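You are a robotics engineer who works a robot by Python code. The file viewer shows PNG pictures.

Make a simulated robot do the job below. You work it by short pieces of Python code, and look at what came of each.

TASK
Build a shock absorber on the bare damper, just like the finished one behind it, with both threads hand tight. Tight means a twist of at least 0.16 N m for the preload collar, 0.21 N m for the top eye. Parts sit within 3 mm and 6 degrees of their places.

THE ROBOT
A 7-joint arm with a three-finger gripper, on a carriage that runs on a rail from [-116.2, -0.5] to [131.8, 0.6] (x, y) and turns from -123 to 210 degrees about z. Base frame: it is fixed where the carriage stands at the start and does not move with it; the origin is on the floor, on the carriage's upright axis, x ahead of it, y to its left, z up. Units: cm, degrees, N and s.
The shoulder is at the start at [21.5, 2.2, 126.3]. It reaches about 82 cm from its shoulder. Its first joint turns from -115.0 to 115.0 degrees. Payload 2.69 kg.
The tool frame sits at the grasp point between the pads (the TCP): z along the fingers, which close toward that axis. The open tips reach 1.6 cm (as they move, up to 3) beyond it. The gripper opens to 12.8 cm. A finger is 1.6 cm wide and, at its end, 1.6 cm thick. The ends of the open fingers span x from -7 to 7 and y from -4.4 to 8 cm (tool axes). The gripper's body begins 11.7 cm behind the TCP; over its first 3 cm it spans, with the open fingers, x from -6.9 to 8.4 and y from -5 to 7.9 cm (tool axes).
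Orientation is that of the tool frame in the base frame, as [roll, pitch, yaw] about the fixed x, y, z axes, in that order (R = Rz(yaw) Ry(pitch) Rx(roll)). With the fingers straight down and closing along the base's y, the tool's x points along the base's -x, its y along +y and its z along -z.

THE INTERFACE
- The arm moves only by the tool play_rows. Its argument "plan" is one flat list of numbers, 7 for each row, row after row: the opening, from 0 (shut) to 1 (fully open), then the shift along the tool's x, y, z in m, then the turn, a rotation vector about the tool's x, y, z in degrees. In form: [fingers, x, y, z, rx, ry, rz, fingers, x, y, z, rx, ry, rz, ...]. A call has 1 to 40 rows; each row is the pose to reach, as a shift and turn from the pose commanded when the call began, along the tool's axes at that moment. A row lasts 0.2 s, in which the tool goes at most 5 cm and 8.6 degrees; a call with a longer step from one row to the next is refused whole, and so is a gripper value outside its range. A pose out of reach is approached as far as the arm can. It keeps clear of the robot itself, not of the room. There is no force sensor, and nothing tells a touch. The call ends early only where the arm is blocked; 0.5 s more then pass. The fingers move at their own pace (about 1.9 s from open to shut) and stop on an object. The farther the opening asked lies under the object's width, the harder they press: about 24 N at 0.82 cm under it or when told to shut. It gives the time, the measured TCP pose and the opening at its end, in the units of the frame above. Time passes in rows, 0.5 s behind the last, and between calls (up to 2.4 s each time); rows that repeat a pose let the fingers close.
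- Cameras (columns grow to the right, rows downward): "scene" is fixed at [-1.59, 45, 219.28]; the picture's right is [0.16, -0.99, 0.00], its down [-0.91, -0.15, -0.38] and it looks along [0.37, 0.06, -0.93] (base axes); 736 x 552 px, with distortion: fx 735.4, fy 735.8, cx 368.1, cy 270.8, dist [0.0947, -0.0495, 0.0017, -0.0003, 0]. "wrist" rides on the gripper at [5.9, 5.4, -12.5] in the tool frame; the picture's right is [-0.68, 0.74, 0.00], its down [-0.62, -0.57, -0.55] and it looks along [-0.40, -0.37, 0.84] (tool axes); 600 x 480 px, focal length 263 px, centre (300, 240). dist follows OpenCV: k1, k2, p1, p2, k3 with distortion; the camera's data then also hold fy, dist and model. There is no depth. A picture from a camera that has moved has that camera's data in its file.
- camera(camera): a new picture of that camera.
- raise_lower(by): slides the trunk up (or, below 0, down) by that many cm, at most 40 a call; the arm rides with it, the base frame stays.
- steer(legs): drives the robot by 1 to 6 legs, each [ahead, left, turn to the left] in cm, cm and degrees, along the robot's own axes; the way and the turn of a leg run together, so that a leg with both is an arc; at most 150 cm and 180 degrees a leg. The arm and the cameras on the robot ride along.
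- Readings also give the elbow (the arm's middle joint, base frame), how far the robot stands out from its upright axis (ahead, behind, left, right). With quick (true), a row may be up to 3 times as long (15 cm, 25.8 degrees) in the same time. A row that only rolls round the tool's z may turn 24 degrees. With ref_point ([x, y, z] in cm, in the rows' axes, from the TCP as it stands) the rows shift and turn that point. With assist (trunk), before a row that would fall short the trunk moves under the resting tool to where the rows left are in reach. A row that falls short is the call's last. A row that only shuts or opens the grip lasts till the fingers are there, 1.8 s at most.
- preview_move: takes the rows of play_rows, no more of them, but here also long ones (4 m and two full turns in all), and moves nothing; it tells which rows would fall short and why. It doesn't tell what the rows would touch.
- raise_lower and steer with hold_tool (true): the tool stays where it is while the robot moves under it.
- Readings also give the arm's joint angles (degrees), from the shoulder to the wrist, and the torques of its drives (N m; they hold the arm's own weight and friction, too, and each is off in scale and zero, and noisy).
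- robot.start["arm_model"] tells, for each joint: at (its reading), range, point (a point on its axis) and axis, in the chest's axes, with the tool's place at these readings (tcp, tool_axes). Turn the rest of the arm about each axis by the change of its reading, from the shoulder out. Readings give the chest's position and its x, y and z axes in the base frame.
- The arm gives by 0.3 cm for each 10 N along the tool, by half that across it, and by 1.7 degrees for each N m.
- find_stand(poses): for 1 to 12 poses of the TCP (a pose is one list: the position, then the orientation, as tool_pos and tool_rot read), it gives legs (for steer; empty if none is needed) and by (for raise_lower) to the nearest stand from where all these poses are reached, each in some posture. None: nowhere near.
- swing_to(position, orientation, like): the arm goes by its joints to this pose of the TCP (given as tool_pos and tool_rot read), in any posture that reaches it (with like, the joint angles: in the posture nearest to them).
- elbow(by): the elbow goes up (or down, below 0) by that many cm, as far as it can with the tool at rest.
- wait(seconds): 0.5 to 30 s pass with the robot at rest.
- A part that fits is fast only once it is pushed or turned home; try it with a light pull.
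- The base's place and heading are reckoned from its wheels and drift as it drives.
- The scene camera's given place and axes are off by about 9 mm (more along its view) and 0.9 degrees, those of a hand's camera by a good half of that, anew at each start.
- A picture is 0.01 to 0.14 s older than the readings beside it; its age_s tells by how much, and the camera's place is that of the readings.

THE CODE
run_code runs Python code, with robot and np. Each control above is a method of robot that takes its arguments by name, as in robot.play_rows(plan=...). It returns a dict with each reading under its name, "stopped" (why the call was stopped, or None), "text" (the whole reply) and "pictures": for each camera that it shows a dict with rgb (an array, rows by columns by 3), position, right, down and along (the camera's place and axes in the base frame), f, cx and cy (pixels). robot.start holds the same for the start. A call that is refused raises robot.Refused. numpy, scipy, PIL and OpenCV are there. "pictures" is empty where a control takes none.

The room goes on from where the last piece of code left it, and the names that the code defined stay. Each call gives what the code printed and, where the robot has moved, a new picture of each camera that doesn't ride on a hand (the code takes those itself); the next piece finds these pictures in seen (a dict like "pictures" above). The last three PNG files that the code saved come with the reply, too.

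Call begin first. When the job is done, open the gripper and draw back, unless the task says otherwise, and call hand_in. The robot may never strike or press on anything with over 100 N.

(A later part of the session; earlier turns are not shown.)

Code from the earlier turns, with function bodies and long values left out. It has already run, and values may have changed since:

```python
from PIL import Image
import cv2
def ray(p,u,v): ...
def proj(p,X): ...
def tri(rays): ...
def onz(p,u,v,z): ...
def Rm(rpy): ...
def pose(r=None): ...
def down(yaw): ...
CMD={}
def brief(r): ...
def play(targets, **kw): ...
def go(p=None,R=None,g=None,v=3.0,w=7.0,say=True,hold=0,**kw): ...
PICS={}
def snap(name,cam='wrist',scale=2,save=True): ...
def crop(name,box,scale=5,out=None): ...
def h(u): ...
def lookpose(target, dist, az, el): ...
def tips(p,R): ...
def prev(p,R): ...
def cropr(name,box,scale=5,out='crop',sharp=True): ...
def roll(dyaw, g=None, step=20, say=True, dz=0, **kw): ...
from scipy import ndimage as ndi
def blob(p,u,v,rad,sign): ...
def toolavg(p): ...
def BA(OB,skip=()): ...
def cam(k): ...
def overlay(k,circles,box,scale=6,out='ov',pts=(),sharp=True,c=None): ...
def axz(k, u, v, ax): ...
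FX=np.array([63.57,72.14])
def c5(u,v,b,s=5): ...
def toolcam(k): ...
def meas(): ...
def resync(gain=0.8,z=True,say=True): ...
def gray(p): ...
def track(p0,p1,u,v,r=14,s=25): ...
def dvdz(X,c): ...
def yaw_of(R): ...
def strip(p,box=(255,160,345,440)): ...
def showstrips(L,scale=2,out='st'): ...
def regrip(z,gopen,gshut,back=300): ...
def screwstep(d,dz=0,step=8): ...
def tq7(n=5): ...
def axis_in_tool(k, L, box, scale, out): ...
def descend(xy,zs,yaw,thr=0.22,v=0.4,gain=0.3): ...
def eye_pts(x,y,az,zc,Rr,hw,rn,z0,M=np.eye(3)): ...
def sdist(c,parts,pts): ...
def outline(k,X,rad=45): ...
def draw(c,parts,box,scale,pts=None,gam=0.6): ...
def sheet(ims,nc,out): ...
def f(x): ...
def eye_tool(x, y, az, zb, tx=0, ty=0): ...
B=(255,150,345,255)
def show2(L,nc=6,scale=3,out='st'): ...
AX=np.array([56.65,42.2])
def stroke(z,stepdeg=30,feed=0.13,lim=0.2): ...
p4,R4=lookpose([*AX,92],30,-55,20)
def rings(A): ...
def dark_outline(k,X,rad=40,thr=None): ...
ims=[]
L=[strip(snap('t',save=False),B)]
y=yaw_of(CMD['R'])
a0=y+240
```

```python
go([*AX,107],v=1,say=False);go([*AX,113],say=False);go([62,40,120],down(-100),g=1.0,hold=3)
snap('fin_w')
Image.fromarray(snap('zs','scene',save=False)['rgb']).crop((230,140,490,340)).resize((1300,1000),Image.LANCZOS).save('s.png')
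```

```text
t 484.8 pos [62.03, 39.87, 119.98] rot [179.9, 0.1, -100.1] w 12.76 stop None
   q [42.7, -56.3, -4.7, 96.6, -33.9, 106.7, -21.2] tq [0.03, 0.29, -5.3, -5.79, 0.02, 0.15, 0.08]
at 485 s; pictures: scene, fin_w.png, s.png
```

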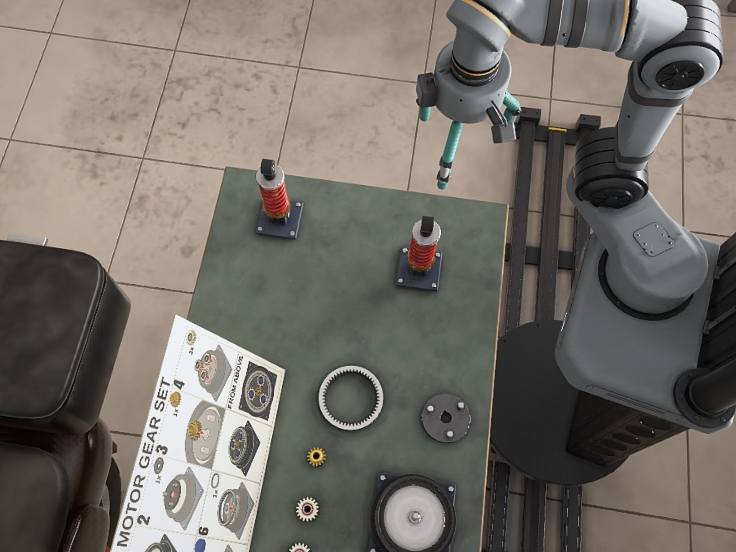

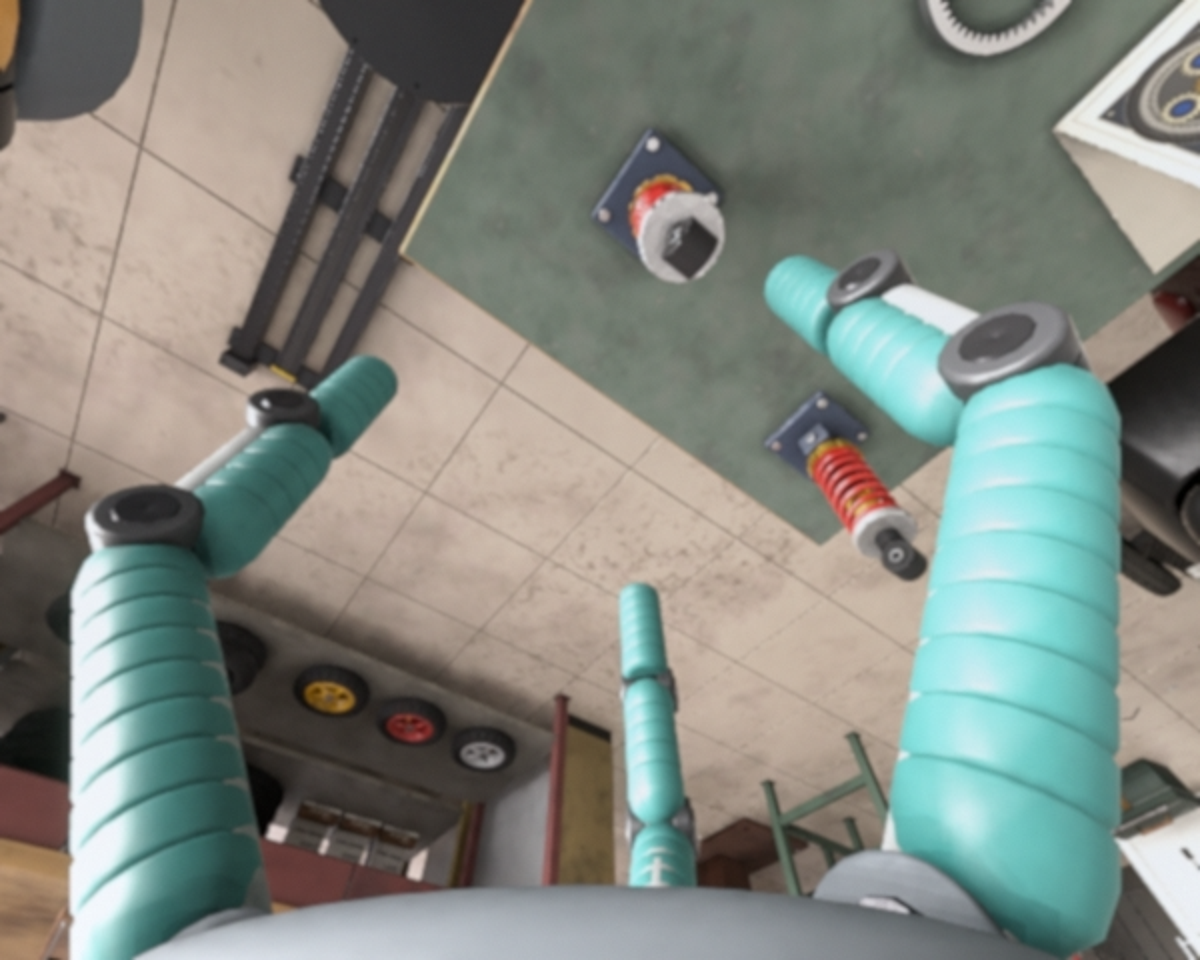

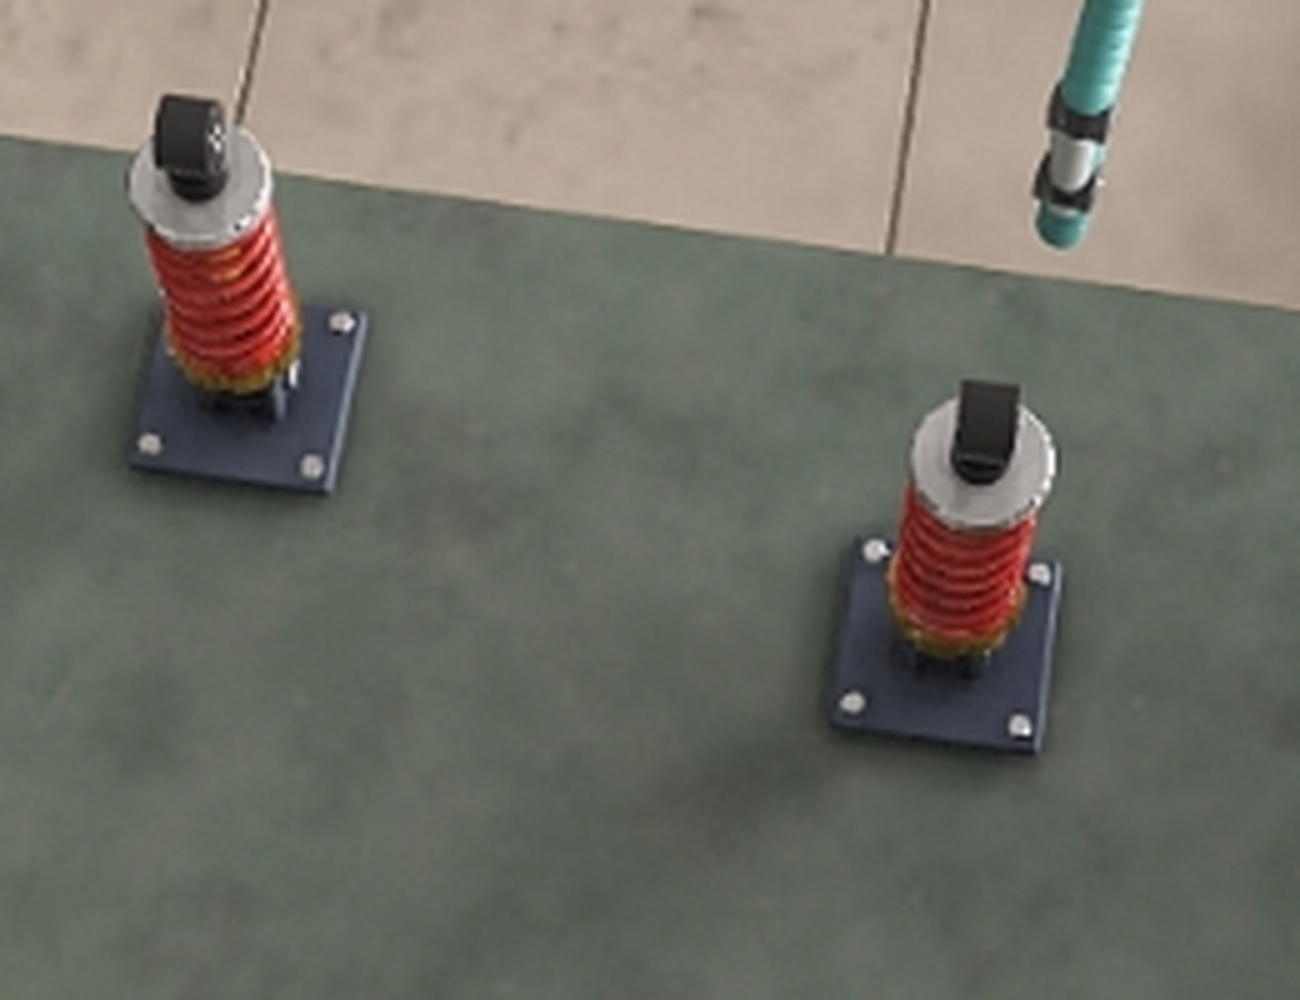

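Request:
hand_in()

```text
Handed in.
```

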